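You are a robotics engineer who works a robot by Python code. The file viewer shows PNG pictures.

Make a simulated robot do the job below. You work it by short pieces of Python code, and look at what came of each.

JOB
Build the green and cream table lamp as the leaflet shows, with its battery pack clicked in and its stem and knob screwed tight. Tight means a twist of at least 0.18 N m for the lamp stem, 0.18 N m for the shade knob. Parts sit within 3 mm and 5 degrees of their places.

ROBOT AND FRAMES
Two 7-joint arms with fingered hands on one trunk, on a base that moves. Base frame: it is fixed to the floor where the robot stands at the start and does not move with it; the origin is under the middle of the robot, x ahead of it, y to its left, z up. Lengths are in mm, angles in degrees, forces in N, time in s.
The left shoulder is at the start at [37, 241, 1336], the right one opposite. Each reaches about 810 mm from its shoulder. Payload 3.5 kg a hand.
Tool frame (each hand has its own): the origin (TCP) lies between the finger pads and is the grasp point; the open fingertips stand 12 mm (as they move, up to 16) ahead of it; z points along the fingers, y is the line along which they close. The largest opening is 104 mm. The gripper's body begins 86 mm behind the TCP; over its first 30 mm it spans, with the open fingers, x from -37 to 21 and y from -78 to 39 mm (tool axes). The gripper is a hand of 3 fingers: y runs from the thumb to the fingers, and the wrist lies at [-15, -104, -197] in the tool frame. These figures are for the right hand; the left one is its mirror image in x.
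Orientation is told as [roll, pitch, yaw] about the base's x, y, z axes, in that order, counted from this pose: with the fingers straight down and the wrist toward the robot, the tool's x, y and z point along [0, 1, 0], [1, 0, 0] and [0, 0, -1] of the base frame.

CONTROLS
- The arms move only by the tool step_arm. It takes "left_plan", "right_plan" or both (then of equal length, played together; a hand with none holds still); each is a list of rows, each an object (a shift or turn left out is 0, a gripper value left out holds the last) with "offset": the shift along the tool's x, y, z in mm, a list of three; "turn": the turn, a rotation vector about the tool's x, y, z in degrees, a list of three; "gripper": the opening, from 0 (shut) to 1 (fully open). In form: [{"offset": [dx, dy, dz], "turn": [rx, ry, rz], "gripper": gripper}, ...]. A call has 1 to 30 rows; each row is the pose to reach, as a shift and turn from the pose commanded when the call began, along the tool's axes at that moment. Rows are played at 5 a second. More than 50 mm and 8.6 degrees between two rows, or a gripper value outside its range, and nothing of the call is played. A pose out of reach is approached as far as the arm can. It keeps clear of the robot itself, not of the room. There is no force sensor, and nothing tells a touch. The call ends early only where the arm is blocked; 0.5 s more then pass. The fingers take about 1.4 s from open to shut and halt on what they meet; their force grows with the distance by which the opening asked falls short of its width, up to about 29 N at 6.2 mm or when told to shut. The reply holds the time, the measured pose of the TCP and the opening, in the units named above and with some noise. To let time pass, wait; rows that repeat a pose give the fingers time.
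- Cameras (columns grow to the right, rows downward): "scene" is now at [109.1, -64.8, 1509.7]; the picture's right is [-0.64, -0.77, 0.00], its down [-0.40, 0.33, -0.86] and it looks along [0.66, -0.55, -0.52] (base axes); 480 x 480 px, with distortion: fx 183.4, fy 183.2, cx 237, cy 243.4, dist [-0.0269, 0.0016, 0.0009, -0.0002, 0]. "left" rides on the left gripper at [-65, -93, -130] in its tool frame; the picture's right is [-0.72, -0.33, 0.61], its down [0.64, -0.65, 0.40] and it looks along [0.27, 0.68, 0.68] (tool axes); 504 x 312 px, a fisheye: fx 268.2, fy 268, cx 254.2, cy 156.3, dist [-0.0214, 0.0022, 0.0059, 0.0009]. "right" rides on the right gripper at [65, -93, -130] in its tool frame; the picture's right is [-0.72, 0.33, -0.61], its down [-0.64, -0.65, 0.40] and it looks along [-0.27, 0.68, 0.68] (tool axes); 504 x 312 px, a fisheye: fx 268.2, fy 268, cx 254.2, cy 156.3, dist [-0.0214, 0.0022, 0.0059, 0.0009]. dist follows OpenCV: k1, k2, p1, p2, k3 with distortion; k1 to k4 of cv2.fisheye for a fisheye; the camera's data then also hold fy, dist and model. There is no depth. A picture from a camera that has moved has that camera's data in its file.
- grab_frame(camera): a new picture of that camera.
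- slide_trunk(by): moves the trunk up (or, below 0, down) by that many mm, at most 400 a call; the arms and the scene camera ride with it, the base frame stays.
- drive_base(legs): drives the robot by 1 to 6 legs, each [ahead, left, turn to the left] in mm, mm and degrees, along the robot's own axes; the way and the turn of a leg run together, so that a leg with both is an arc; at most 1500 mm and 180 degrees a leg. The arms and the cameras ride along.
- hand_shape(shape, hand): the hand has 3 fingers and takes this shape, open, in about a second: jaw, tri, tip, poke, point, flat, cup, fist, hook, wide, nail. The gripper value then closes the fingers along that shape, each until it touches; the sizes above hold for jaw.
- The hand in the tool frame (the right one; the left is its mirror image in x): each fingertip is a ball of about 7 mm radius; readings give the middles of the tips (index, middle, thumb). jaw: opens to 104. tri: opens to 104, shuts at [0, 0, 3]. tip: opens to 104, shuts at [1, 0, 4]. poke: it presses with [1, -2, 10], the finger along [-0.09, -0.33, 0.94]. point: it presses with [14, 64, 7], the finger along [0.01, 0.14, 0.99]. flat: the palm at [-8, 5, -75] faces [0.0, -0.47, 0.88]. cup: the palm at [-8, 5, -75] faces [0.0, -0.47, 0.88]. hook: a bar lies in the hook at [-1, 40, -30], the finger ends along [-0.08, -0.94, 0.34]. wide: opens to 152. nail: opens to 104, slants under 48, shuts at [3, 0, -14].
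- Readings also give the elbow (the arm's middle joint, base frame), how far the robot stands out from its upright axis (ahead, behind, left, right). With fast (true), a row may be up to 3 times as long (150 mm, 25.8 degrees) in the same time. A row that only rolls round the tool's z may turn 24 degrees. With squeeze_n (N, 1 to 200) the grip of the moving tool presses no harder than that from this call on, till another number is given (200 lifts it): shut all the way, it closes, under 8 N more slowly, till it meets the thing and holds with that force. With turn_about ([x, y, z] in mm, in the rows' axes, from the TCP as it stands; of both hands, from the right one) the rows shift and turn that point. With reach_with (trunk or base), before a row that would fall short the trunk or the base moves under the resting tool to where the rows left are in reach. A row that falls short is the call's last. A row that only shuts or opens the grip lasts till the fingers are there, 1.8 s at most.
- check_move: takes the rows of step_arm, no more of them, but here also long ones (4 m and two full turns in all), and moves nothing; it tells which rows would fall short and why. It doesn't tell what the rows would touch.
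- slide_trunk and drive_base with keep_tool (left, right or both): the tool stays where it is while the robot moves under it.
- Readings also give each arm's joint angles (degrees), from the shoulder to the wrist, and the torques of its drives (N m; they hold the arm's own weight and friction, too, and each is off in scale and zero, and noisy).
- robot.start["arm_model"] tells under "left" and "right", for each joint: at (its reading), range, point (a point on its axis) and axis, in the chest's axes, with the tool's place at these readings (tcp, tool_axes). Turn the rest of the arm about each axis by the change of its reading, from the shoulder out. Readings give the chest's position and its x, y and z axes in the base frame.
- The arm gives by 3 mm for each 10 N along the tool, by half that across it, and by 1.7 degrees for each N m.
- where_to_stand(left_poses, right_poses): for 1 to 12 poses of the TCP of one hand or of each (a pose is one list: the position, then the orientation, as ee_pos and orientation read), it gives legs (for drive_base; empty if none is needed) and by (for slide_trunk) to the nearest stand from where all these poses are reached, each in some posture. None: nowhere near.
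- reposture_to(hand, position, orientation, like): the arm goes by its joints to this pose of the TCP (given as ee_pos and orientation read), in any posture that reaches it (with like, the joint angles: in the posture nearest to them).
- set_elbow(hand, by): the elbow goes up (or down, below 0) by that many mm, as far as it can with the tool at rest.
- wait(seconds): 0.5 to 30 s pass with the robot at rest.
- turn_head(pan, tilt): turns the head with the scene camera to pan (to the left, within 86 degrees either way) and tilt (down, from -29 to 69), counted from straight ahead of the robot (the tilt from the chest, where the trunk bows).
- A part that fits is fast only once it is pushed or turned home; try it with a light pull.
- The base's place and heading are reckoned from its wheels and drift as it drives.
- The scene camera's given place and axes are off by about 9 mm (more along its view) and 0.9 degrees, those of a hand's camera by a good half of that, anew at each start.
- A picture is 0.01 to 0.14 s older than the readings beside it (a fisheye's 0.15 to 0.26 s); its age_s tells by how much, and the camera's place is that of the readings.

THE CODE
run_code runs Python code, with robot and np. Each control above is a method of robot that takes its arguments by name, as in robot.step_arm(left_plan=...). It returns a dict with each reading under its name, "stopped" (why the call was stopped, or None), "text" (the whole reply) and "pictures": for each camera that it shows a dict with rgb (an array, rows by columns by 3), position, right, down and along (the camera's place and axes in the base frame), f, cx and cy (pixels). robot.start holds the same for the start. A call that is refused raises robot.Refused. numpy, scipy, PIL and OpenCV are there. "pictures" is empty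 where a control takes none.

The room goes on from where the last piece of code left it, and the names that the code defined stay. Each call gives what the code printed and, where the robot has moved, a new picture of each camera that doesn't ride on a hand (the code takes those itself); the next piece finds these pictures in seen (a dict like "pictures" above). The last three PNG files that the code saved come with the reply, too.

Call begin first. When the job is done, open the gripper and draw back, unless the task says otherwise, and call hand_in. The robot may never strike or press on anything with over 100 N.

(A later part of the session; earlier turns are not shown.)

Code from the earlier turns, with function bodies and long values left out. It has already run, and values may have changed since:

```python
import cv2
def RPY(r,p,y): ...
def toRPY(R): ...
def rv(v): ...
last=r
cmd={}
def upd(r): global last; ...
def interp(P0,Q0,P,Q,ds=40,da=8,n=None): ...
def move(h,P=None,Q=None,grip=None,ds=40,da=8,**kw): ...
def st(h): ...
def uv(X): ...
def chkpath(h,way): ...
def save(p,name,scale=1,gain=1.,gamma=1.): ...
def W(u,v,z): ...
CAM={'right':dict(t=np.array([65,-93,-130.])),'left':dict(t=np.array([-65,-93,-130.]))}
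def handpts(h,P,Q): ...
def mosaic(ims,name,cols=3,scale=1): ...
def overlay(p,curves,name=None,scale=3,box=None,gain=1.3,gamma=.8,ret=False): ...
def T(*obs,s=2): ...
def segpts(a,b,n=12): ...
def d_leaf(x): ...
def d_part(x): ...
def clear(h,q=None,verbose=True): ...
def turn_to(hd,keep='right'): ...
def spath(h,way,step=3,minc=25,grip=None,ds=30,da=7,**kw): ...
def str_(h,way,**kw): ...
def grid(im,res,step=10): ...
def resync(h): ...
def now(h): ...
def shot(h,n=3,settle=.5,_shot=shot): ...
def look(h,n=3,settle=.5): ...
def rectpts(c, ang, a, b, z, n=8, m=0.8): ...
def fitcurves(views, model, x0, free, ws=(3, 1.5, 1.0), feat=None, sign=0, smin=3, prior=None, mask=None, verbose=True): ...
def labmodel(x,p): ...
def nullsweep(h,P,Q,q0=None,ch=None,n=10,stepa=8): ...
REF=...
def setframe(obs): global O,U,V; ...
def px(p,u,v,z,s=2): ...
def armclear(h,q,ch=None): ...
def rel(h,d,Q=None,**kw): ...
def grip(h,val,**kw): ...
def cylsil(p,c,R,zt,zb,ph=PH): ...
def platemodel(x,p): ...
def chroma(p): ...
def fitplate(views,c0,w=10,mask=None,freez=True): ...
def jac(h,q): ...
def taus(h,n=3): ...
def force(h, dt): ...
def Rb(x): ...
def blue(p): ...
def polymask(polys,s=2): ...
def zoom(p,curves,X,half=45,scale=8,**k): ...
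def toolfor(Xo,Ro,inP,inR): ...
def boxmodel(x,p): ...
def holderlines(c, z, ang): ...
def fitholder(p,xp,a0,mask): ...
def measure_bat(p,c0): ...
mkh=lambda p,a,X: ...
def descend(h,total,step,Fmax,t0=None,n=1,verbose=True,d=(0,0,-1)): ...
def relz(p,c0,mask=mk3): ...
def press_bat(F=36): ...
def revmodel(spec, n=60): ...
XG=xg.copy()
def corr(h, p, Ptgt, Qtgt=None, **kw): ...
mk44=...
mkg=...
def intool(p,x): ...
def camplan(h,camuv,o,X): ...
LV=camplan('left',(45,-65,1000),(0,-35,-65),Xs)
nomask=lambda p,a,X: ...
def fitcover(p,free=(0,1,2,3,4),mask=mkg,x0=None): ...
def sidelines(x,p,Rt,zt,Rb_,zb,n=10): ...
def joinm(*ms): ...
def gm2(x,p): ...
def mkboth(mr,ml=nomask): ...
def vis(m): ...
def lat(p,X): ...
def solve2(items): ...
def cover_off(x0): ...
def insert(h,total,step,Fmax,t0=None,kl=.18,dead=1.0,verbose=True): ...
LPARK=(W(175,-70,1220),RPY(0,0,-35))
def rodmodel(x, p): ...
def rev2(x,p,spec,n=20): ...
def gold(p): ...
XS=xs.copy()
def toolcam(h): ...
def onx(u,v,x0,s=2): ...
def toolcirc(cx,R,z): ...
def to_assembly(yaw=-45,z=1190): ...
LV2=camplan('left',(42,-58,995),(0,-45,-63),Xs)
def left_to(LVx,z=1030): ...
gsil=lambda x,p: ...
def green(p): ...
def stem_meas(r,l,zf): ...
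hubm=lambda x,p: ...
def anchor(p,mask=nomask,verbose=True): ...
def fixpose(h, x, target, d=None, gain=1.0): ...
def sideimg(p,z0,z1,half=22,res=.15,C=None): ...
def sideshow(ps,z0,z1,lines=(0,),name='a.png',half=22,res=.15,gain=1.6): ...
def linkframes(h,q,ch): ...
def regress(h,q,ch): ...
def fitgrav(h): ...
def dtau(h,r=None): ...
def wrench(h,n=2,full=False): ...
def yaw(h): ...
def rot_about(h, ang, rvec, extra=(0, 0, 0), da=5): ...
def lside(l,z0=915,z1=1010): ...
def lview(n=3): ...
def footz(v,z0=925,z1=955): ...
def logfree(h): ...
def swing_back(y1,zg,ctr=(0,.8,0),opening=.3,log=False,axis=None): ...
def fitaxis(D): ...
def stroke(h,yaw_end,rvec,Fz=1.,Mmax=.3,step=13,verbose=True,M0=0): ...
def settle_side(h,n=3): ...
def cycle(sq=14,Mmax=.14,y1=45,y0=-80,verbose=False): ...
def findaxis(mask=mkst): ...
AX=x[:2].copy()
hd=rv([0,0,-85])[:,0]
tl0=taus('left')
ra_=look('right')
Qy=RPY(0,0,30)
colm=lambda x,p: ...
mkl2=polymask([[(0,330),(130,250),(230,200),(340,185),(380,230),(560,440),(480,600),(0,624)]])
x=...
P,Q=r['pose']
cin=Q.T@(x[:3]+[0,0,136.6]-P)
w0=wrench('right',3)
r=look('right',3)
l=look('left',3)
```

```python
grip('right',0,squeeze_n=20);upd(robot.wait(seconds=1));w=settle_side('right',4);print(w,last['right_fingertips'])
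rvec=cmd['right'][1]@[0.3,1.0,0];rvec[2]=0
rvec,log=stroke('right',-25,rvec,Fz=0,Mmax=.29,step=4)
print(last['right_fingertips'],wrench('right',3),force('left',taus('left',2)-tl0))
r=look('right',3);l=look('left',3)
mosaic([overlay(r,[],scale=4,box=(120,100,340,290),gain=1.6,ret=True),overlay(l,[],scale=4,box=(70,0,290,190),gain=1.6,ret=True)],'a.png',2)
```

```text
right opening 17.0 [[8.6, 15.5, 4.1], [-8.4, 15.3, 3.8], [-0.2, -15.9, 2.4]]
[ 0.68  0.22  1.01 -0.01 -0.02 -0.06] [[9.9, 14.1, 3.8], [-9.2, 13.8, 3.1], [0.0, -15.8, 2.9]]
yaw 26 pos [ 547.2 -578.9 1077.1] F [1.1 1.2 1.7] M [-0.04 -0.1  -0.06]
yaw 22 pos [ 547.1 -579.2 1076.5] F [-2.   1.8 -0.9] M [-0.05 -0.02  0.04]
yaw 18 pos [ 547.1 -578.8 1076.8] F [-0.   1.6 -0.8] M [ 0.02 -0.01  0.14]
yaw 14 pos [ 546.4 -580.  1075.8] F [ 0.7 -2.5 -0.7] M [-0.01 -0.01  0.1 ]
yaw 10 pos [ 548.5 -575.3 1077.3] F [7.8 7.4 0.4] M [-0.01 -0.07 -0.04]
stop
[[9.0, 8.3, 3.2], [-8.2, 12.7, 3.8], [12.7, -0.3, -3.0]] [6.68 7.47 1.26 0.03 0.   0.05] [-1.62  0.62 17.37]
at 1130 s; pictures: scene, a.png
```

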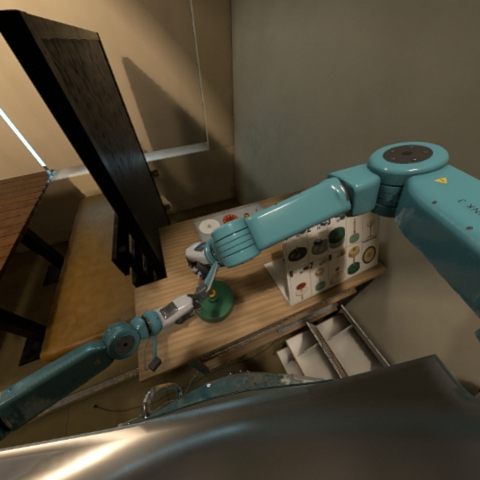

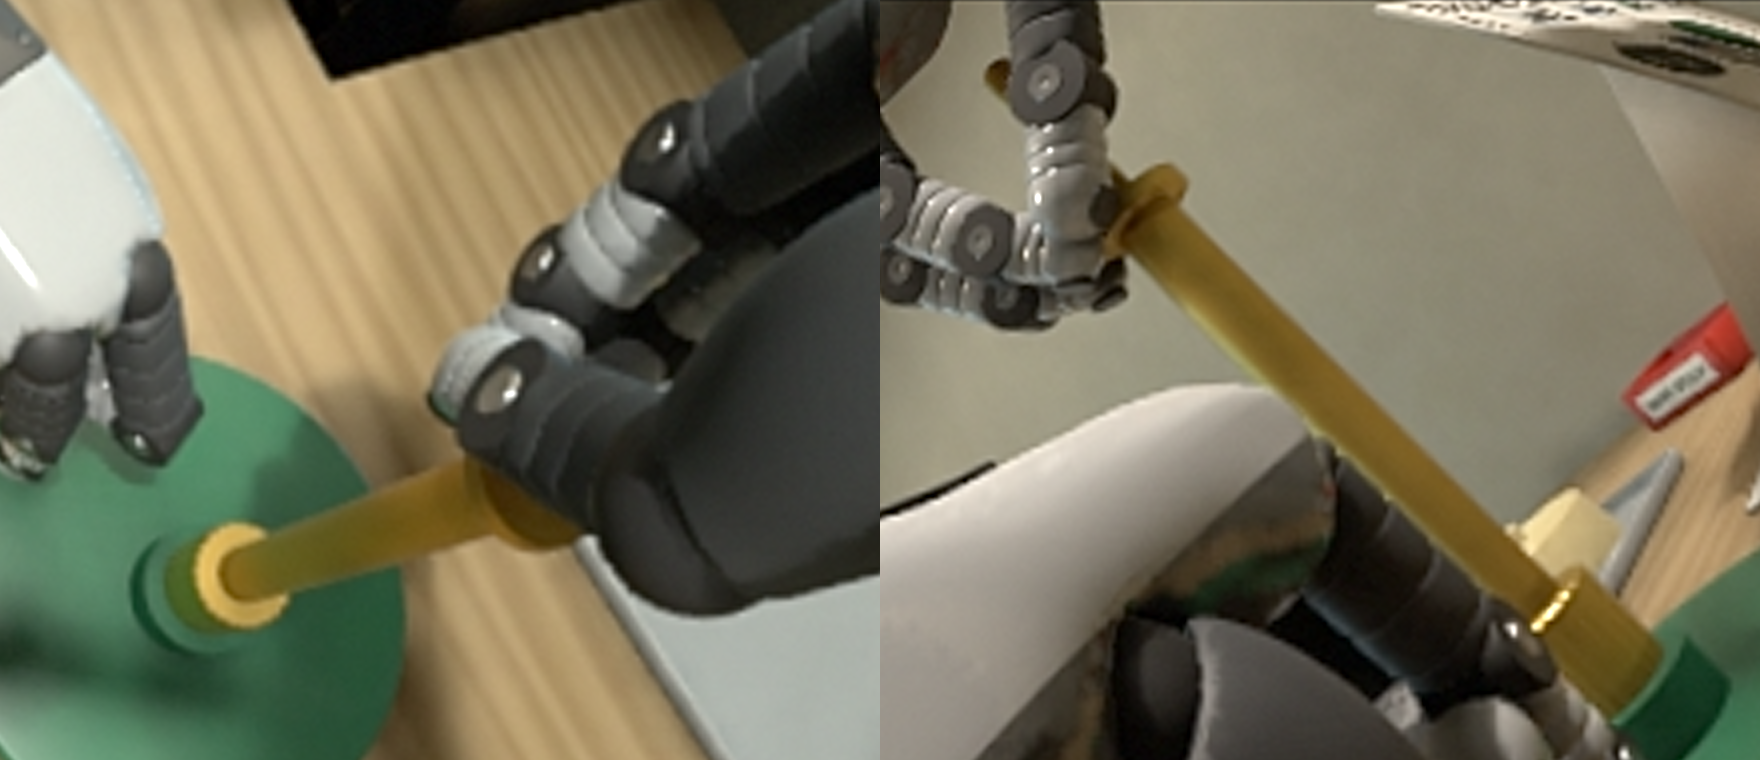

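```python
rel('right',[1.5,1.5,0],tol=15)
grip('right',.45,squeeze_n=7);upd(robot.wait(seconds=1.5));print(last['right_fingertips'],wrench('right'),force('left',taus('left',2)-tl0));resync('right')
r=look('right',4);l=look('left',3)
mosaic([overlay(r,[],scale=4,box=(100,110,320,300),gain=1.6,ret=True),overlay(l,[],scale=3,box=(70,0,363,253),gain=1.6,ret=True)[:760,:880].copy().repeat(1,0)] if False else [overlay(r,[],scale=2,gain=1.5,ret=True),overlay(l,[],scale=2,gain=1.5,ret=True)],'a.png',1)
```

```text
right opening 47.6 [[7.4, 29.3, 4.4], [-9.1, 31.2, 3.9], [-0.2, -31.6, 2.3]]
[[7.4, 29.3, 4.4], [-9.1, 31.2, 3.9], [-0.2, -31.6, 2.3]] [-0.11 -0.06  0.15 -0.   -0.   -0.01] [-0.51  2.81 15.47]
at 1136 s; pictures: scene, a.png
```

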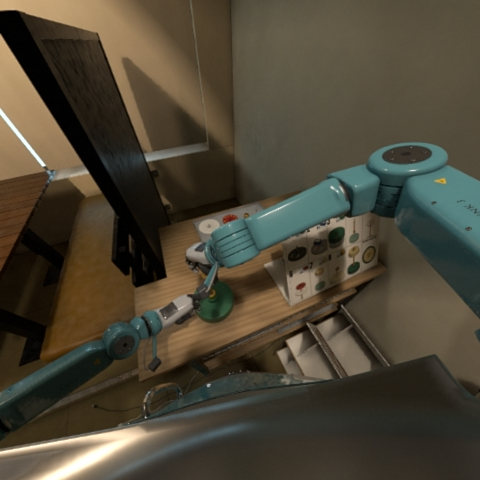

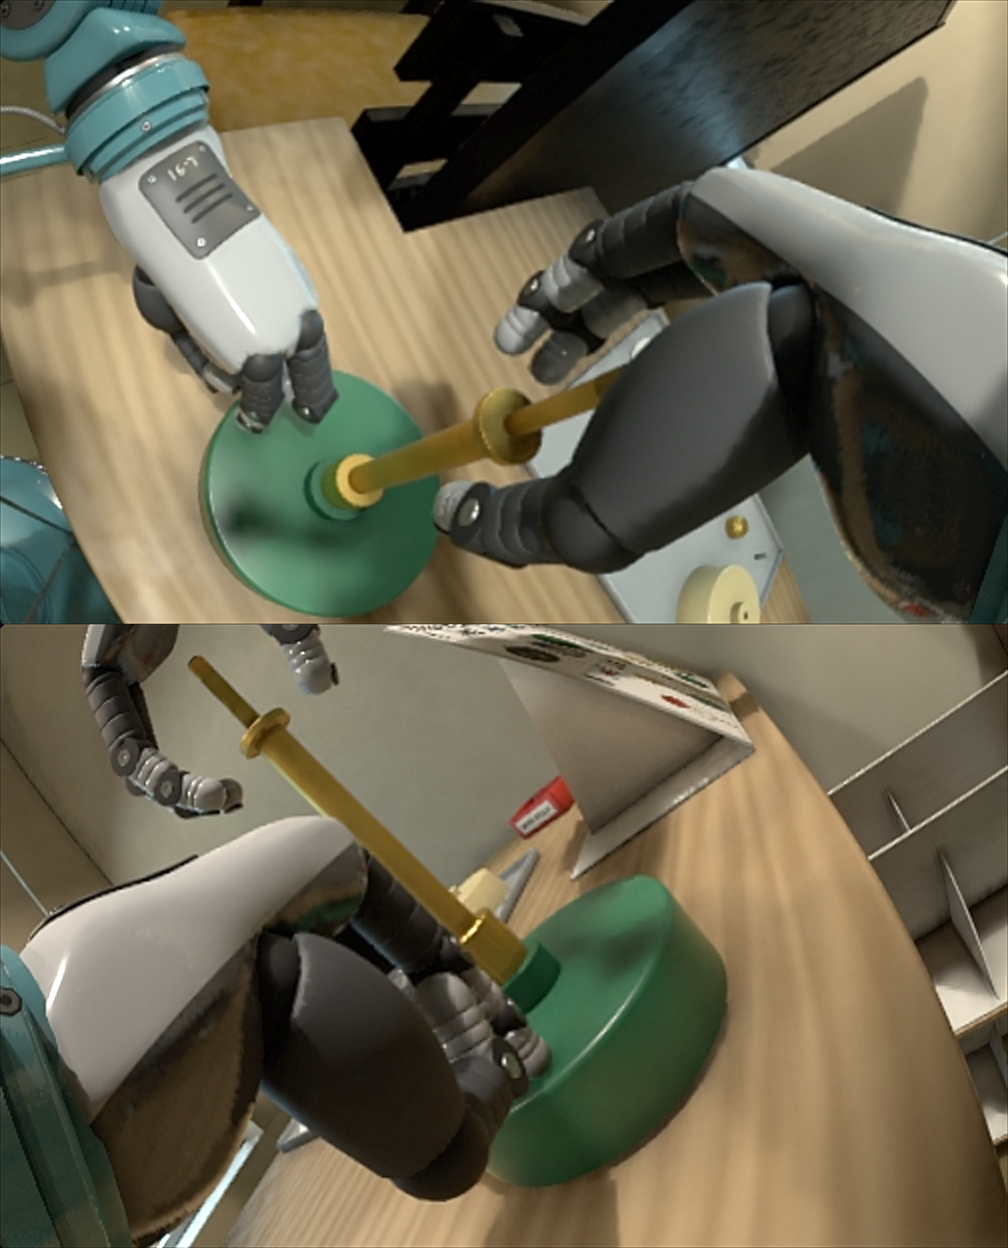

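```python
x,_=fitcurves([r],gsil,np.r_[AX,937,0,0,XG[5:]],[0,1,2],ws=(6,3,1.5),feat=green,sign=-1,mask=polymask([[(300,460),(350,440),(470,400),(1008,160),(1008,624),(430,560),(430,480),(360,525),(305,510)],[(190,330),(345,330),(345,430),(230,440)]]),smin=3);AX=x[:2].copy()
Qf=RPY(0,0,-20)@rv([0,40,0]);gf=np.array([0,0,3.5]);Pf=np.r_[AX,952]-Qf@gf
print([uv(a).round() for a in handpts('right',Pf,Qf)])
P0,Q0=cmd['right'];out=P0-80*Q0[:,0]
way=[(out,Q0),(Pf-70*Qf[:,2]-25*RPY(0,0,-20)[:,0]+[0,0,30],Qf),(Pf-45*Qf[:,2],Qf)]
print(chkpath('right',way+[(Pf,Qf),(Pf,rv([0,0,-35])@Qf)]))
spath('right',way,grip=.45,ds=15,da=5,minc=10);st('right')
r=look('right',4);l=look('left',3);mosaic([overlay(r,[],scale=2,gain=1.5,ret=True),overlay(l,[],scale=2,gain=1.5,ret=True)],'a.png',1)
```

```text
fit [547.33, -581.39, 933.98, 0.0, 0.0, 69.62, -15.86, -52.23, 17.13, 4.49] sd [0.11, 0.11, 0.25] n 50 med 0.14 inl 0.86
[array([ 210., -271.,  952.]), array([ 209., -284.,  941.]), array([  78., -265.,  949.]), array([ 144., -275.,  955.]), array([ 211., -313.,  993.]), array([  73., -308., 1001.]), array([  48., -301., 1096.]), array([  28., -404., 1096.])]
every row is in reach
right clear leaf arm/hand 76 111  partition arm/hand 359 176 tcp [ 142.41 -305.95  989.19] elbow [-110.01 -665.6  1209.69] shoulder [-263.34 -461.97 1373.42]
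right pos [ 536.4 -610.7  990. ] rpy [ 39.7   0.1 -19.7] open 47.4 q [ 52.2  37.9 -92.  110.3  10.9 -35.9 106.7] elbow [203.9, -891.8, 1210.0] t 1143.7
at 1145 s; pictures: scene, a.png
```

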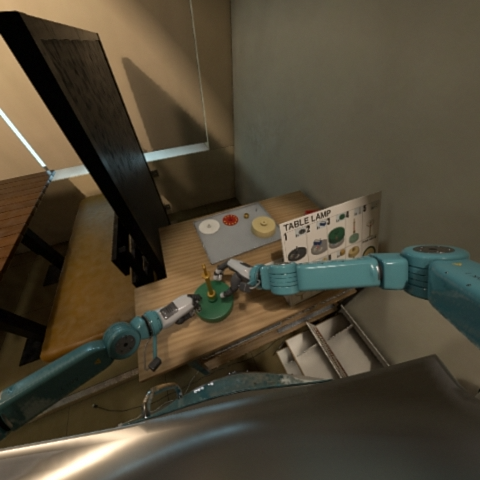

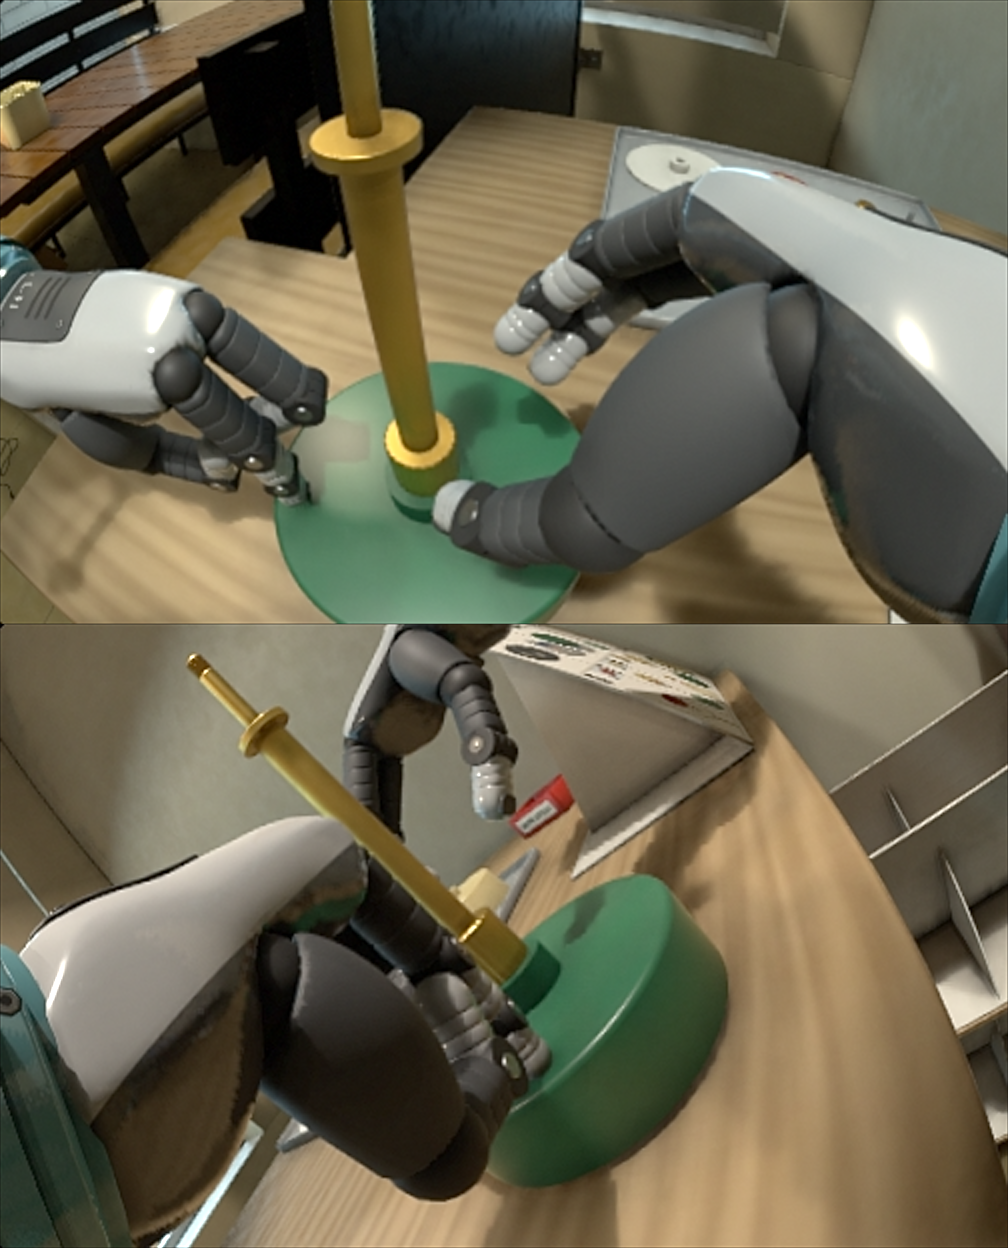

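```python
import inspect
r=look('right',3); l=look('left',2)
print(now('right'), now('left')[0])
print(r['tips'])
mosaic([cv2.resize(r['rgb'],None,fx=1.9,fy=1.9,interpolation=cv2.INTER_CUBIC),cv2.resize(l['rgb'],None,fx=1.9,fy=1.9,interpolation=cv2.INTER_CUBIC)],'a.png',2)
sideshow([r],925,1000,lines=(0,13,6.9),name='b.png',half=30)
print(force('left',taus('left',2)-tl0), wrench('right',2))
```

```text
(array([ 536.84, -611.63,  989.87]), array([[ 0.26,  0.94,  0.21],
       [ 0.72, -0.34,  0.6 ],
       [ 0.64, -0.  , -0.77]])) [ 542.08 -528.3   930.19]
[[  7.4  29.3   4.4]
 [ -9.1  31.2   3.9]
 [ -0.2 -31.6   2.3]]
image right = [ 0.27 -0.96]
[ 0.95 -0.8  14.53] [-0.03  0.1  -0.17 -0.01 -0.02 -0.03]
at 1148 s; pictures: scene, a.png, b.png
```

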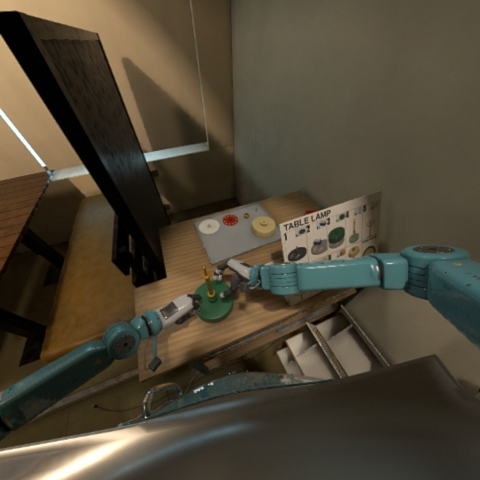

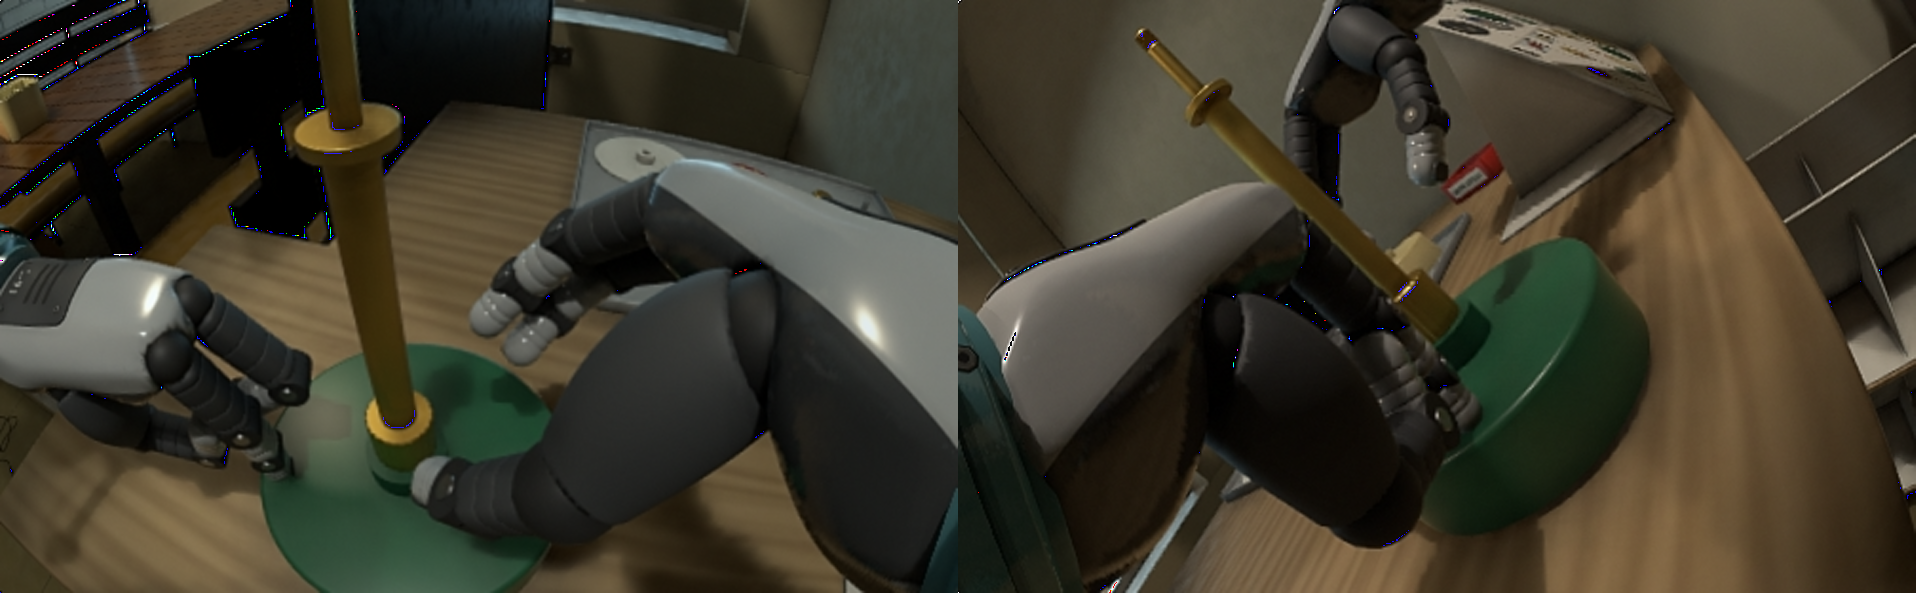

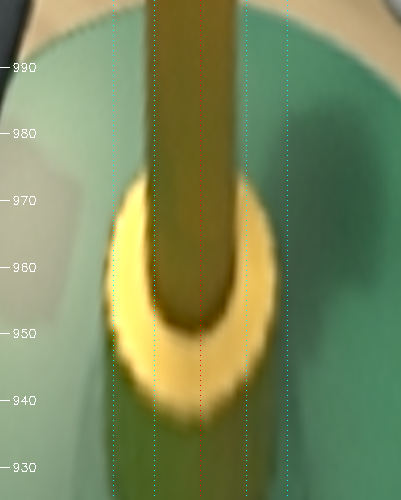

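```python
AX=np.array([547.0,-580.3])
Qf=RPY(0,0,-20)@rv([0,40,0]);gf=np.array([0,0,3.5]);Pf=np.r_[AX,951.5]-Qf@gf
move('right',Pf-Qf[:,2]*15,Qf,ds=15)
print(wrench('right',1).round(2))
move('right',Pf,Qf,ds=8)
p=look('right',2);print('pose err',(p['pose'][0]-Pf).round(1),wrench('right',2).round(2))
corr('right',p,Pf,Qf)
p=look('right',2);print('pose err',(p['pose'][0]-Pf).round(1))
w0=wrench('right',3);print('free',w0.round(2))
grip('right',0,squeeze_n=7)
print(wrench('right',2).round(2))
r=look('right',2);l=look('left',2)
def big(p,k=1.9): return cv2.resize(np.clip(p['rgb'],0,255).astype(np.uint8),None,fx=k,fy=k,interpolation=cv2.INTER_CUBIC)
mosaic([big(r),big(l)],'a.png',2)
```

```text
[ 0.14 -0.1  -0.24  0.   -0.   -0.02]
pose err [-0.8  0.4 -0.1] [ 0.2   0.14 -0.32 -0.01 -0.   -0.02]
pose err [0.4 0.6 0.4]
free [-0.22  0.03 -0.01 -0.02 -0.   -0.04]
right opening 21.5 [[8.9, 16.2, 4.2], [-9.1, 17.0, 4.9], [0.5, -20.1, 3.1]]
[ 0.97  0.94 -0.5  -0.02 -0.01 -0.03]
at 1159 s; pictures: scene, a.png
```

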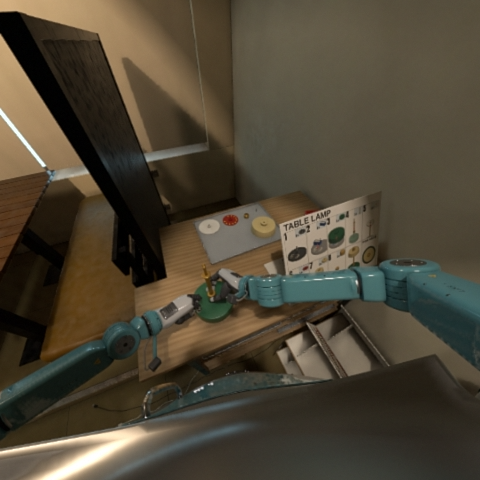

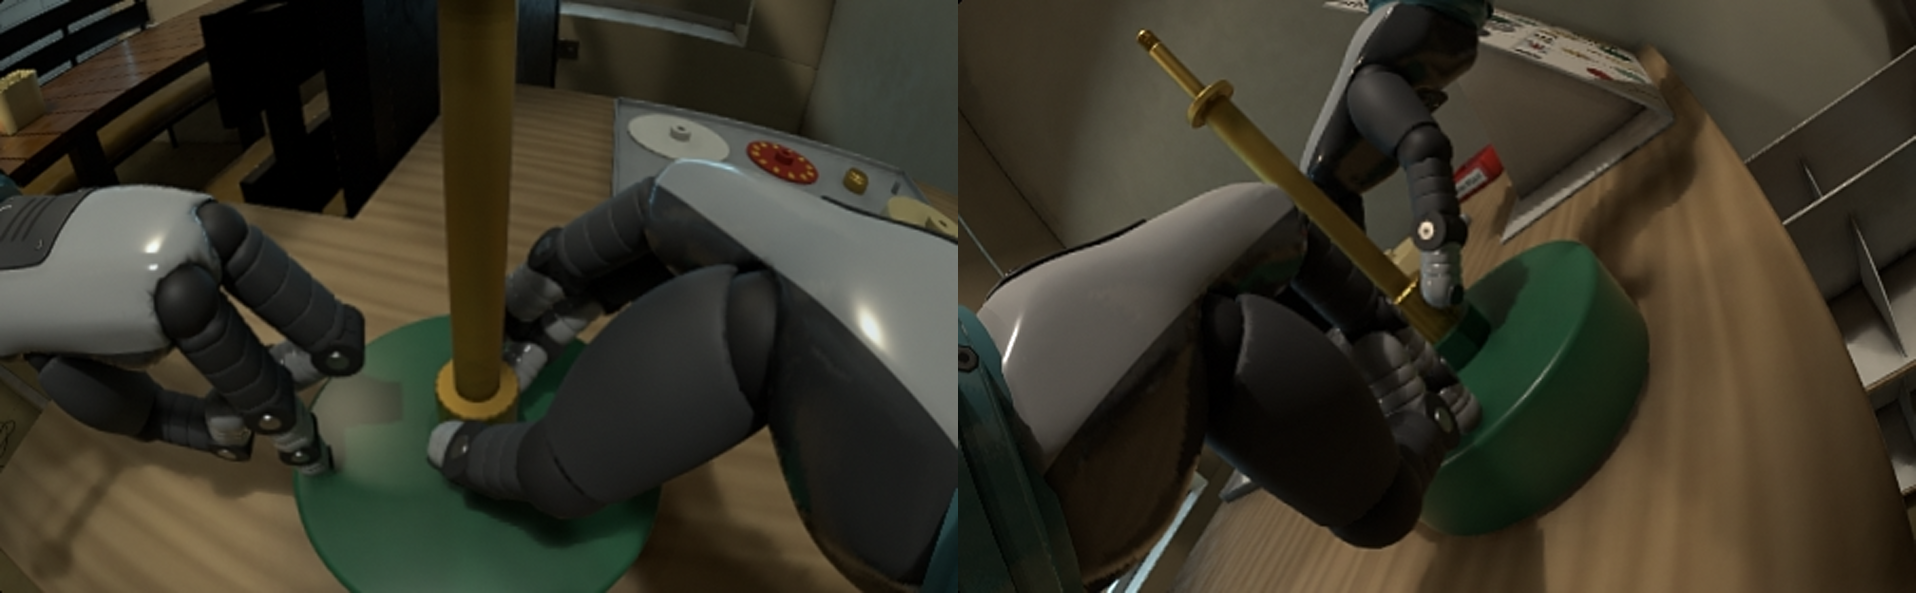

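```python
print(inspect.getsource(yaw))
grip('right',0,squeeze_n=16)
print(settle_side('right').round(2))
grip('right',0,squeeze_n=26)
print(settle_side('right').round(2))
w1=wrench('right',3);print('held',w1.round(3), 'yaw',yaw('right'))
rvec=np.r_[(Qf@gf)[:2],0]
y0=yaw('right')
rvec,lg=stroke('right',y0-20,rvec,Fz=0,Mmax=.3,step=3,M0=-.03)
print(wrench('right',3).round(3), last['right_opening'], last['right_fingertips'])
r2=look('right',2);l2=look('left',2)
mosaic([big(r2),big(l2)],'a.png',2)
```

```text
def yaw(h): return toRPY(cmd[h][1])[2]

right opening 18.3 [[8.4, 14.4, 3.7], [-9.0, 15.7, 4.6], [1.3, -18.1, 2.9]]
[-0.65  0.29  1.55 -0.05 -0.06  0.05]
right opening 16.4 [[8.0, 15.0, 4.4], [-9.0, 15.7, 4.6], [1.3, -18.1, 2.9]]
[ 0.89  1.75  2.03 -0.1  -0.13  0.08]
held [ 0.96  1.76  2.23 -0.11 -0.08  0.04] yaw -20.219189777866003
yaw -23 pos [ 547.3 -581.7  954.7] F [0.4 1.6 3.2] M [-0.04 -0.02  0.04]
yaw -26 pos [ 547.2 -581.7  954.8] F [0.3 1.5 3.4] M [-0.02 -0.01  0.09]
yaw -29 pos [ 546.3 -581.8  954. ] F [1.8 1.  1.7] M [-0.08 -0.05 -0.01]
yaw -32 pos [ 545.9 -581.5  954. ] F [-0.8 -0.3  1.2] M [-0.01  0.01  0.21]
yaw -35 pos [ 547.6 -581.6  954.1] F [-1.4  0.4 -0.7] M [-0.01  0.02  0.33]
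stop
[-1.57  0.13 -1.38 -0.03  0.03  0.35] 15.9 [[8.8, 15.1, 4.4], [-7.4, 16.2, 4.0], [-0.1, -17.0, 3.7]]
at 1174 s; pictures: scene, a.png
```

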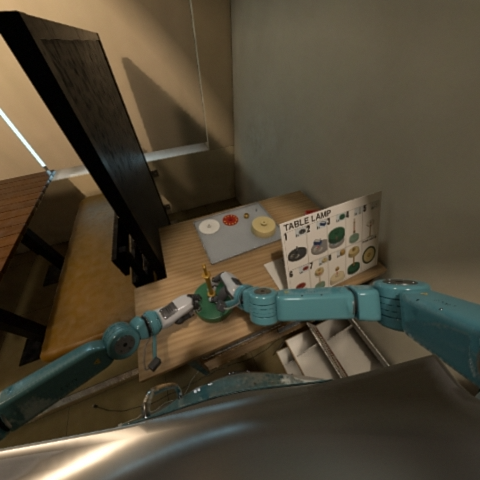

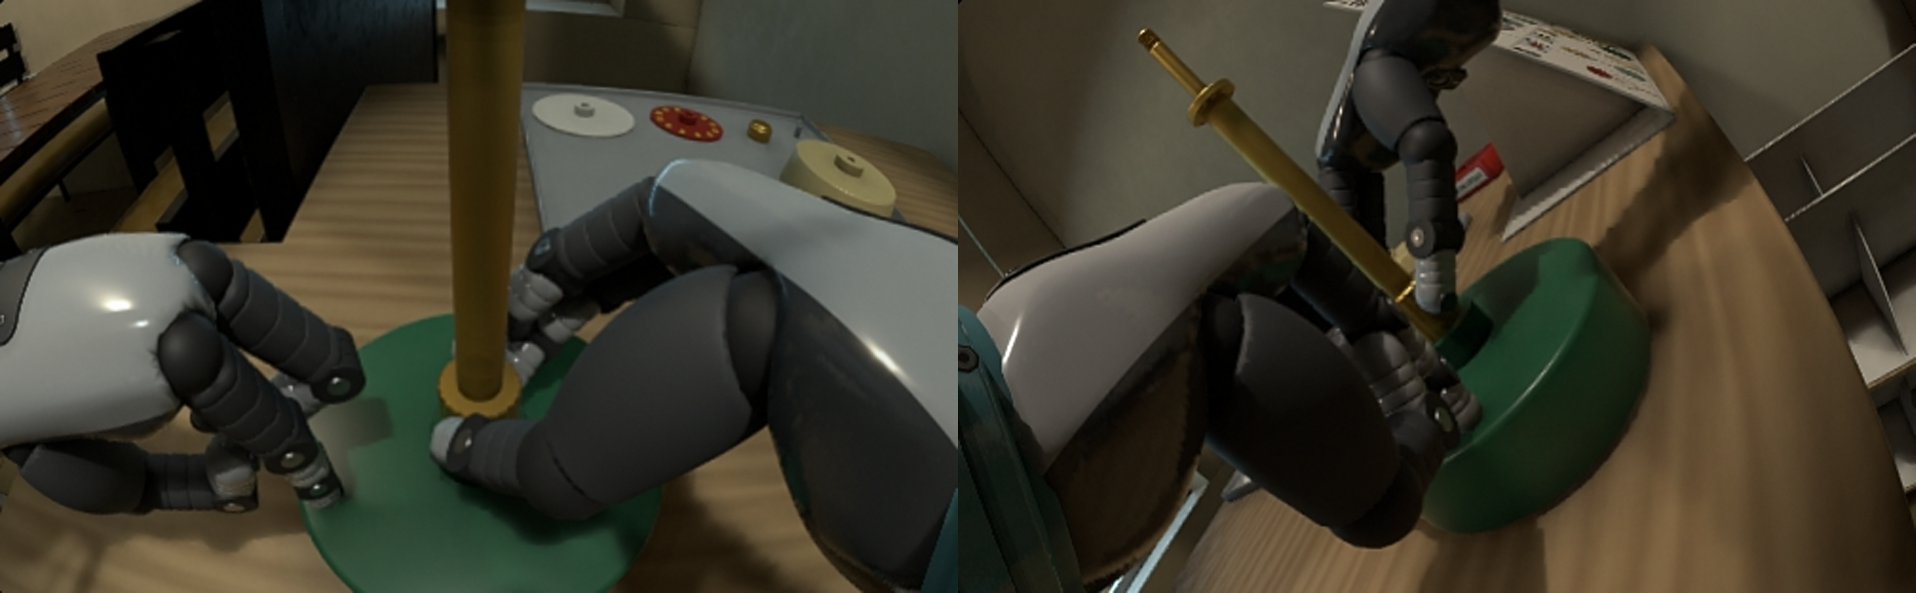

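```python
ws=np.array([wrench('right',1) for _ in range(6)]);print('held',ws.mean(0).round(3),ws[:,5].round(2))
th=taus('right',4)
print('left',force('left',taus('left',2)-tl0))
grip('right',.45,squeeze_n=26)
ws=np.array([wrench('right',1) for _ in range(4)]);print('free',ws.mean(0).round(3),ws[:,5].round(2))
tf=taus('right',4);print('dtau',(th-tf).round(2))
print('left',force('left',taus('left',2)-tl0))
P,Q=cmd['right'];move('right',P-Q[:,2]*60,Q,ds=15)
r2=look('right',2);l2=look('left',2)
mosaic([big(r2),big(l2)],'a.png',2)
sideshow([l2],915,975,lines=(0,13),name='b.png',half=30)
```

```text
held [-1.3  -0.85 -2.54 -0.04 -0.03  0.36] [0.4  0.34 0.44 0.38 0.33 0.27]
left [ 0.69  2.79 16.16]
right opening 46.1 [[8.1, 30.0, 4.0], [-8.8, 29.4, 4.0], [0.4, -31.0, 2.9]]
free [-0.07  0.07 -0.15 -0.01 -0.   -0.02] [-0.02 -0.04 -0.   -0.01]
dtau [ 1.05 -1.03  1.16  1.   -0.18  0.22  0.38]
left [-0.39  5.45 13.45]
image right = [-0.92 -0.4 ]
at 1190 s; pictures: scene, a.png, b.png
```

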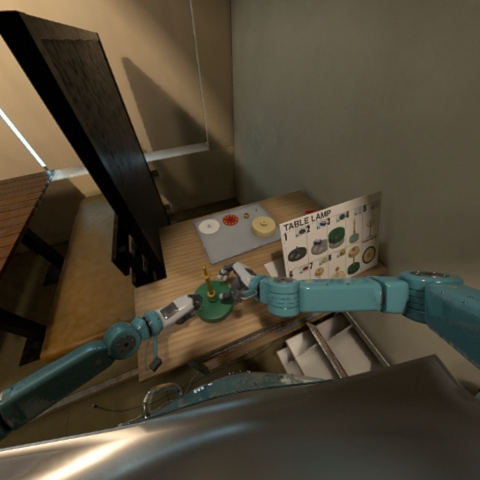

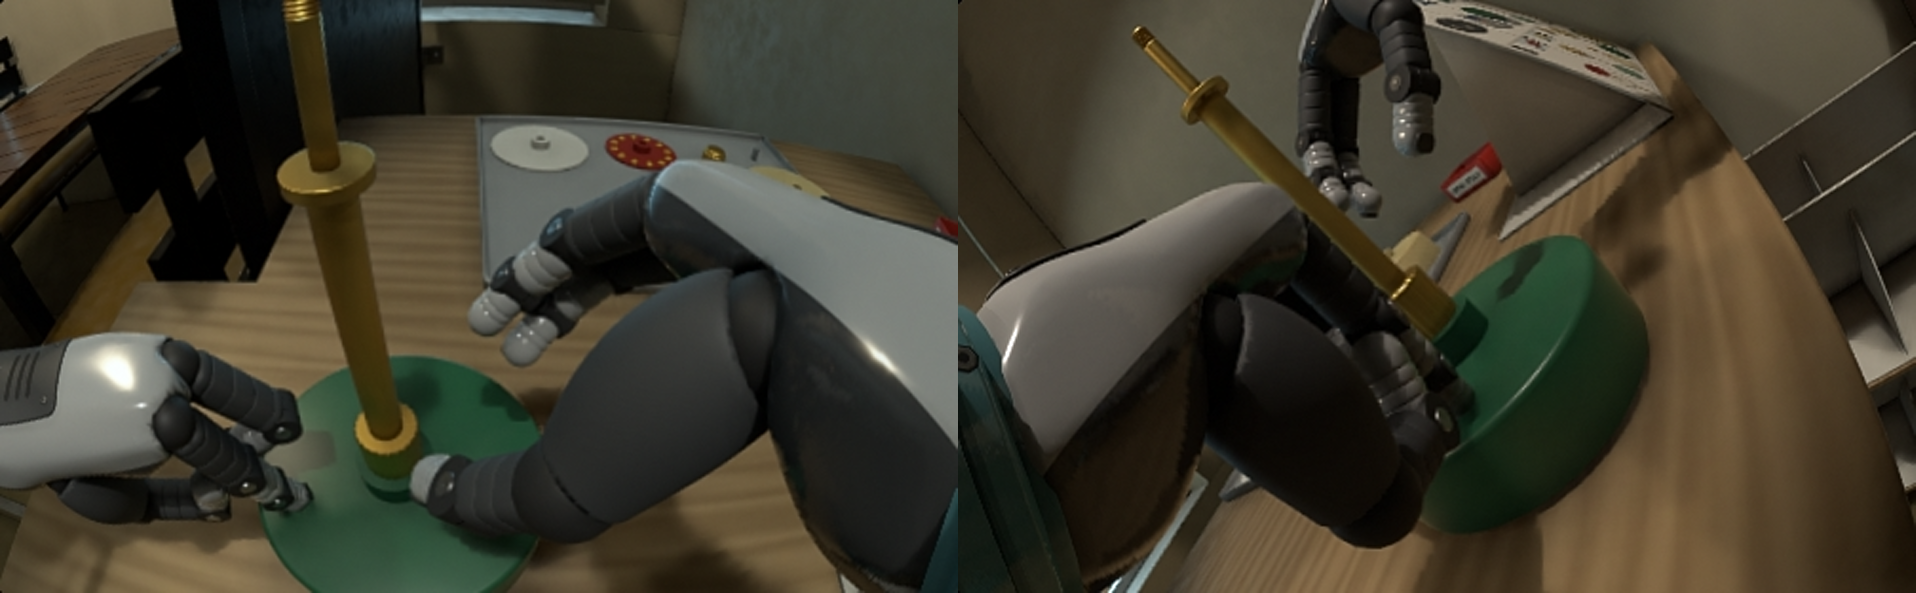

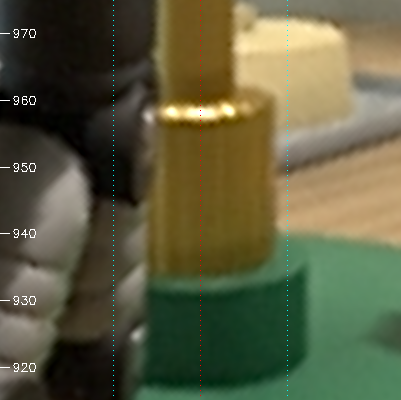

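```python
rel('left',[0,0,10],tol=30,ds=5)
rel('left',[0,0,20],tol=30,ds=10)
print(hd)
rel('left',np.r_[-np.array(hd)[:2]*50,20],tol=15,ds=20)
print(force('left',taus('left',2)-tl0))
print(LPARK,LV,LV2,REF)
```

```text
[ 0.09 -1.   -0.  ]
[ 0.01 -3.14 -1.42]
(array([ 631.62, -395.18, 1220.  ]), array([[ 0.57,  0.82,  0.  ],
       [ 0.82, -0.57,  0.  ],
       [ 0.  ,  0.  , -1.  ]])) (array([ 630.12, -465.36,  946.85]), array([[ 0.91,  0.35,  0.24],
       [ 0.42, -0.74, -0.52],
       [ 0.  ,  0.57, -0.82]])) (array([ 634.29, -458.16,  968.84]), array([[ 0.89,  0.32,  0.32],
       [ 0.45, -0.63, -0.63],
       [-0.  ,  0.71, -0.71]])) {'green': (379.9, -392.3, 939.1), 'white': (516.2, -373.1, 895.1), 'red': (520.7, -486.2, 893.5), 'cream': (396.6, -605.4, 927.2), 'plate': (np.float64(140.47570000000002), np.float64(-271.25), np.float64(894.4)), 'holder': (np.float64(106.84859999999998), np.float64(-266.08119999999997), np.float64(895.3))}
at 1193 s; pictures: scene
```

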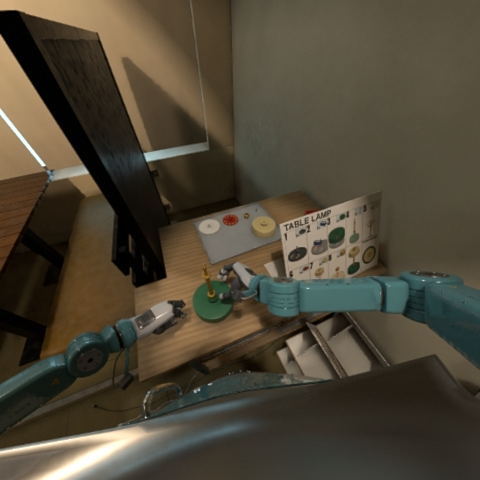

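```python
print('right',uv(now('right')[0]),toRPY(now('right')[1]),'left',uv(now('left')[0]),toRPY(now('left')[1]),'lamp',uv(np.r_[AX,937]))
def d_lamp(X,top=1125,R=15):
    X=np.array(X);return np.hypot(max(0,np.linalg.norm(X[:2]-AX)-R),max(0,X[2]-top))
def lampclear(h,way,top=1125,R=15):
    P0,Q0=cmd[h];m=1e9
    for P,Q in way:
        for Pi,Qi in interp(P0,Q0,np.array(P,float),Q,20,5):
            m=min(m,min(d_lamp(x,top,R) for x in handpts(h,Pi,Qi)))
        P0,Q0=np.array(P,float),Q
    return m
wl=[(W(200,-135,1030),RPY(0,0,-40)),LPARK]
print(lampclear('left',wl),chkpath('left',wl))
P,Q=cmd['right']
wr=[(W(200,-370,1060),Q),(W(250,-400,1130),RPY(0,0,-45)),(W(310,-440,1190),RPY(0,0,-45))]
print(lampclear('right',wr),chkpath('right',wr))
clear('right');clear('left')
```

```text
right [ 131.85 -309.19 1001.76] [ 39.98   0.02 -35.03] left [ 105.05 -174.81  971.97] [  0.13 -29.86 -84.92] lamp [ 143.23 -272.2   937.  ]
26.968160739841075 left hand would fall short: row 1, 2 (row 1: joint 5, 7 at its end (1 is at the shoulder); short by 17.0 mm and 9.0 degrees; another posture of the arm reaches the last pose; with reach_with the robot looks for a place from which the rows are in reach)
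31.819995322677308 every row is in reach
right clear leaf arm/hand 127 116  partition arm/hand 368 201 tcp [ 131.75 -309.65 1001.68] elbow [-140.49 -651.45 1173.35] shoulder [-263.3  -461.34 1374.75]
left clear leaf arm/hand 457 245  partition arm/hand 203 180 tcp [ 104.84 -175.11  972.17] elbow [ -70.79  235.75 1193.99] shoulder [-151.94    6.59 1374.75]
at 1193 s; pictures: scene
```

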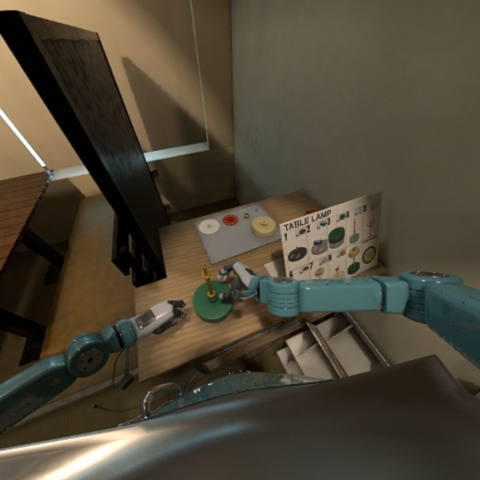

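```python
spath('right',wr,ds=20,da=5)
print(last['left_joint angles'])
for w in [[(W(140,-140,985),RPY(0,-20,-70)),(W(200,-135,1000),RPY(0,0,-40)),LPARK],
          [(W(140,-140,985),RPY(0,-30,-85)),(W(175,-100,1030),RPY(0,-15,-60)),LPARK],
          [(W(140,-140,985),RPY(0,-30,-60)),LV2,(W(200,-135,1030),RPY(0,0,-40)),LPARK],
          [(W(140,-140,985),RPY(0,-10,-85)),(W(200,-135,1030),RPY(0,0,-60)),LPARK],
          [(W(140,-120,1100),RPY(0,-30,-85)),(W(175,-70,1220),RPY(0,-30,-60))],
          [(W(140,-120,1100),RPY(0,-30,-85)),(W(175,-70,1220),RPY(0,-30,-60)),LPARK],
          ]:
    print(round(lampclear('left',w)),chkpath('left',w))
print(uv(LV2[0]),toRPY(LV2[1]),uv(LV[0]),toRPY(LV[1]))
```

```text
right clear leaf arm/hand 171 106  partition arm/hand 229 188 tcp [ 309.51 -439.97 1190.11] elbow [   9.56 -591.82 1355.51] shoulder [-263.27 -461.44 1374.35]
[4.1, 57.2, -49.2, 117.6, -109.6, 7.6, 145.2]
32 left hand would fall short: row 2, 3 (row 2: joint 5, 7 at its end (1 is at the shoulder); short by 15.0 mm and 9.0 degrees; another posture of the arm reaches the last pose; with reach_with the robot looks for a place from which the rows are in reach)
35 left hand would fall short: row 3 (row 3: joint 4 at its end (1 is at the shoulder); short by 72.0 mm and 11.0 degrees; another posture of the arm reaches the last pose; with reach_with the robot looks for a place from which the rows are in reach)
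32 every row is in reach
31 left hand would fall short: row 3 (row 3: joint 6, 7 at its end (1 is at the shoulder); short by 99.0 mm and 12.0 degrees; another posture of the arm reaches the last pose; with reach_with the robot looks for a place from which the rows are in reach)
32 left hand would fall short: row 2 (row 2: joint 4, 7 at its end (1 is at the shoulder); short by 34.0 mm and 6.0 degrees; the last pose is in reach with the trunk moved by 50.0 mm; with reach_with the robot looks for a place from which the rows are in reach)
32 left hand would fall short: row 2, 3 (row 2: joint 4, 7 at its end (1 is at the shoulder); short by 34.0 mm and 6.0 degrees; another posture of the arm reaches the last pose; with reach_with the robot looks for a place from which the rows are in reach)
[ 195.86 -131.61  968.84] [ -0. -45. -63.] [ 193.69 -139.64  946.85] [ -0. -35. -65.]
at 1201 s; pictures: scene
```

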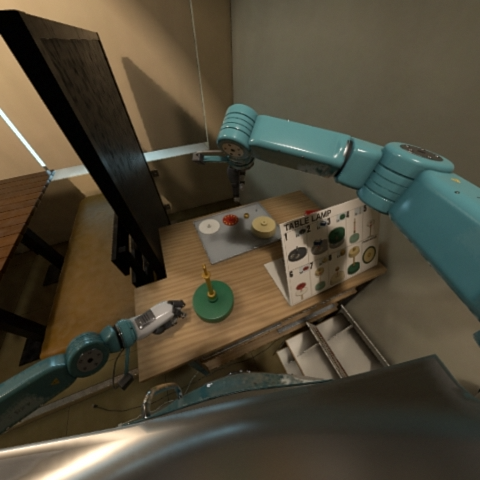

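```python
spath('left',[(W(140,-140,985),RPY(0,-30,-60)),LV2],minc=10,ds=20,da=5)
print(uv(LV2[0]+LV2[1]@CAM['left']['t']))
Xp=np.array([np.r_[AX,z] for z in (937,1075,1121,1160)])
for camuv,o in [((130,-75,1100),(0,-45,-63)),((130,-90,1110),(0,-40,-63)),((130,-90,1130),(0,-35,-60)),((110,-100,1120),(0,-40,-50)),((130,-100,1140),(0,-30,-63)),((150,-100,1120),(0,-40,-70))]:
    pq=camplan('left',camuv,o,Xp);print('   ',round(lampclear('left',[pq],R=55)),chkpath('left',[pq]))
```

```text
left clear leaf arm/hand 485 308  partition arm/hand 197 60 tcp [ 193.7  -130.42  967.39] elbow [ -77.58  229.32 1182.24] shoulder [-152.45    6.87 1373.76]
[ 42. -58. 995.]
(130, -75, 1100) (0, -45, -63) px [[545.0, 176.0], [464.0, 21.0], [417.0, -33.0], [373.0, -71.0]] tcp [ 283.86 -148.61 1073.84] wrist [ 152.49   19.53 1139.6 ] knuckle [ 293.33 -159.11 1158.69] thumbbase [ 223.26  -81.38 1068.18]
    80 every row is in reach
(130, -90, 1110) (0, -40, -63) px [[534.0, 181.0], [460.0, 22.0], [412.0, -37.0], [365.0, -81.0]] tcp [ 281.93 -161.47 1070.19] wrist [ 154.95    1.81 1154.25] knuckle [ 296.31 -177.42 1153.49] thumbbase [ 221.23  -94.13 1072.45]
    79 every row is in reach
(130, -90, 1130) (0, -35, -60) px [[533.0, 177.0], [475.0, 26.0], [431.0, -36.0], [386.0, -85.0]] tcp [ 282.59 -150.55 1076.85] wrist [ 152.97    0.13 1178.57] knuckle [ 302.87 -170.8  1157.96] thumbbase [ 218.83  -86.86 1087.  ]
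    80 every row is in reach
(110, -100, 1120) (0, -40, -50) px [[558.0, 188.0], [494.0, 22.0], [446.0, -44.0], [396.0, -93.0]] tcp [ 274.11 -135.46 1080.19] wrist [ 113.65   -4.93 1164.25] knuckle [ 291.72 -147.77 1163.49] thumbbase [ 199.82  -83.5  1082.45]
    82 every row is in reach
(130, -100, 1140) (0, -30, -63) px [[511.0, 179.0], [458.0, 35.0], [417.0, -29.0], [371.0, -81.0]] tcp [ 275.73 -164.58 1073.92] wrist [ 160.61  -14.48 1192.52] knuckle [ 299.58 -191.04 1152.22] thumbbase [ 216.21  -98.56 1091.88]
    78 every row is in reach
(150, -100, 1120) (0, -40, -70) px [[537.0, 199.0], [469.0, 40.0], [421.0, -23.0], [372.0, -71.0]] tcp [ 292.09 -189.45 1080.19] wrist [ 185.95  -11.91 1164.25] knuckle [ 304.42 -207.04 1163.49] thumbbase [ 240.05 -115.21 1082.45]
    76 every row is in reach
at 1204 s; pictures: scene
```

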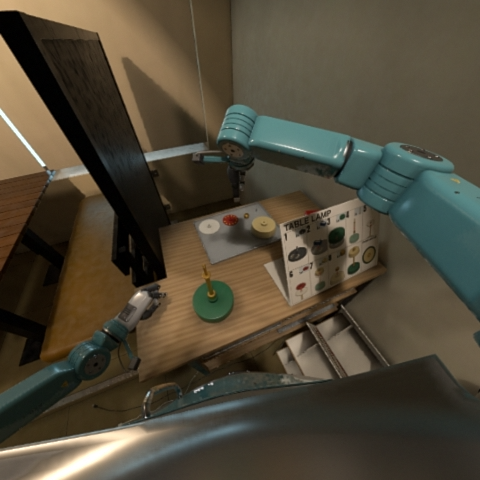

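```python
for camuv,o in [((42,-70,1105),(0,-45,-63)),((42,-70,1105),(0,-55,-63)),((50,-90,1105),(0,-50,-65)),((60,-100,1110),(0,-50,-70)),((70,-90,1110),(0,-55,-70)),((80,-90,1110),(0,-55,-75)),((60,-90,1110),(15,-50,-70)),((60,-90,1110),(-15,-50,-70))]:
    pq=camplan('left',camuv,o,Xp);print('   ',round(lampclear('left',[pq],R=55)),chkpath('left',[pq])[:130])
```

```text
(42, -70, 1105) (0, -45, -63) px [[463.0, 207.0], [386.0, 88.0], [348.0, 46.0], [315.0, 13.0]] tcp [ 195.86 -143.61 1078.84] wrist [  64.49   24.53 1144.6 ] knuckle [ 205.33 -154.11 1163.69] thumbbase [ 135.26  -76.38 1073.18]
    64 every row is in reach
(42, -70, 1105) (0, -55, -63) px [[491.0, 244.0], [416.0, 124.0], [380.0, 81.0], [347.0, 47.0]] tcp [ 197.29 -145.2  1106.62] wrist [  60.45   29.02 1134.42] knuckle [ 196.75 -144.6  1192.64] thumbbase [ 138.27  -79.72 1085.33]
    67 every row is in reach
(50, -90, 1105) (0, -50, -65) px [[476.0, 243.0], [395.0, 117.0], [354.0, 70.0], [318.0, 33.0]] tcp [ 202.27 -170.22 1092.68] wrist [  73.69    6.17 1139.64] knuckle [ 206.58 -175.34 1178.44] thumbbase [ 144.6  -101.55 1079.16]
    52 every row is in reach
(60, -100, 1110) (0, -50, -70) px [[470.0, 263.0], [388.0, 136.0], [346.0, 85.0], [308.0, 46.0]] tcp [ 204.7  -193.18 1097.68] wrist [  91.99   -6.26 1144.64] knuckle [ 208.55 -198.66 1183.44] thumbbase [ 153.23 -119.76 1084.16]
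    40 every row is in reach
(70, -90, 1110) (0, -55, -70) px [[494.0, 271.0], [416.0, 141.0], [375.0, 91.0], [338.0, 52.0]] tcp [ 214.97 -183.57 1111.62] wrist [ 100.38    6.03 1139.42] knuckle [ 214.51 -182.9  1197.64] thumbbase [ 164.37 -111.38 1090.33]
    54 every row is in reach
(80, -90, 1110) (0, -55, -75) px [[488.0, 278.0], [408.0, 149.0], [367.0, 98.0], [330.0, 59.0]] tcp [ 216.27 -195.84 1111.62] wrist [ 118.63    3.02 1139.42] knuckle [ 215.86 -195.15 1197.64] thumbbase [ 172.15 -119.53 1090.33]
    47 every row is in reach
(60, -90, 1110) (15, -50, -70) px [[526.0, 199.0], [427.0, 81.0], [378.0, 39.0], [333.0, 8.0]] tcp [ 221.1  -151.81 1111.34] wrist [  67.45    3.78 1156.48] knuckle [ 215.09 -165.79 1196.01] thumbbase [ 157.8   -88.58 1096.5 ]
    73 every row is in reach
(60, -90, 1110) (-15, -50, -70) px [[410.0, 302.0], [346.0, 172.0], [315.0, 119.0], [287.0, 76.0]] tcp [ 180.79 -211.54 1089.71] wrist [ 114.06   -2.29 1129.86] knuckle [ 195.98 -210.66 1174.38] thumbbase [ 142.93 -130.48 1074.88]
    12 every row is in reach
at 1204 s; pictures: scene
```

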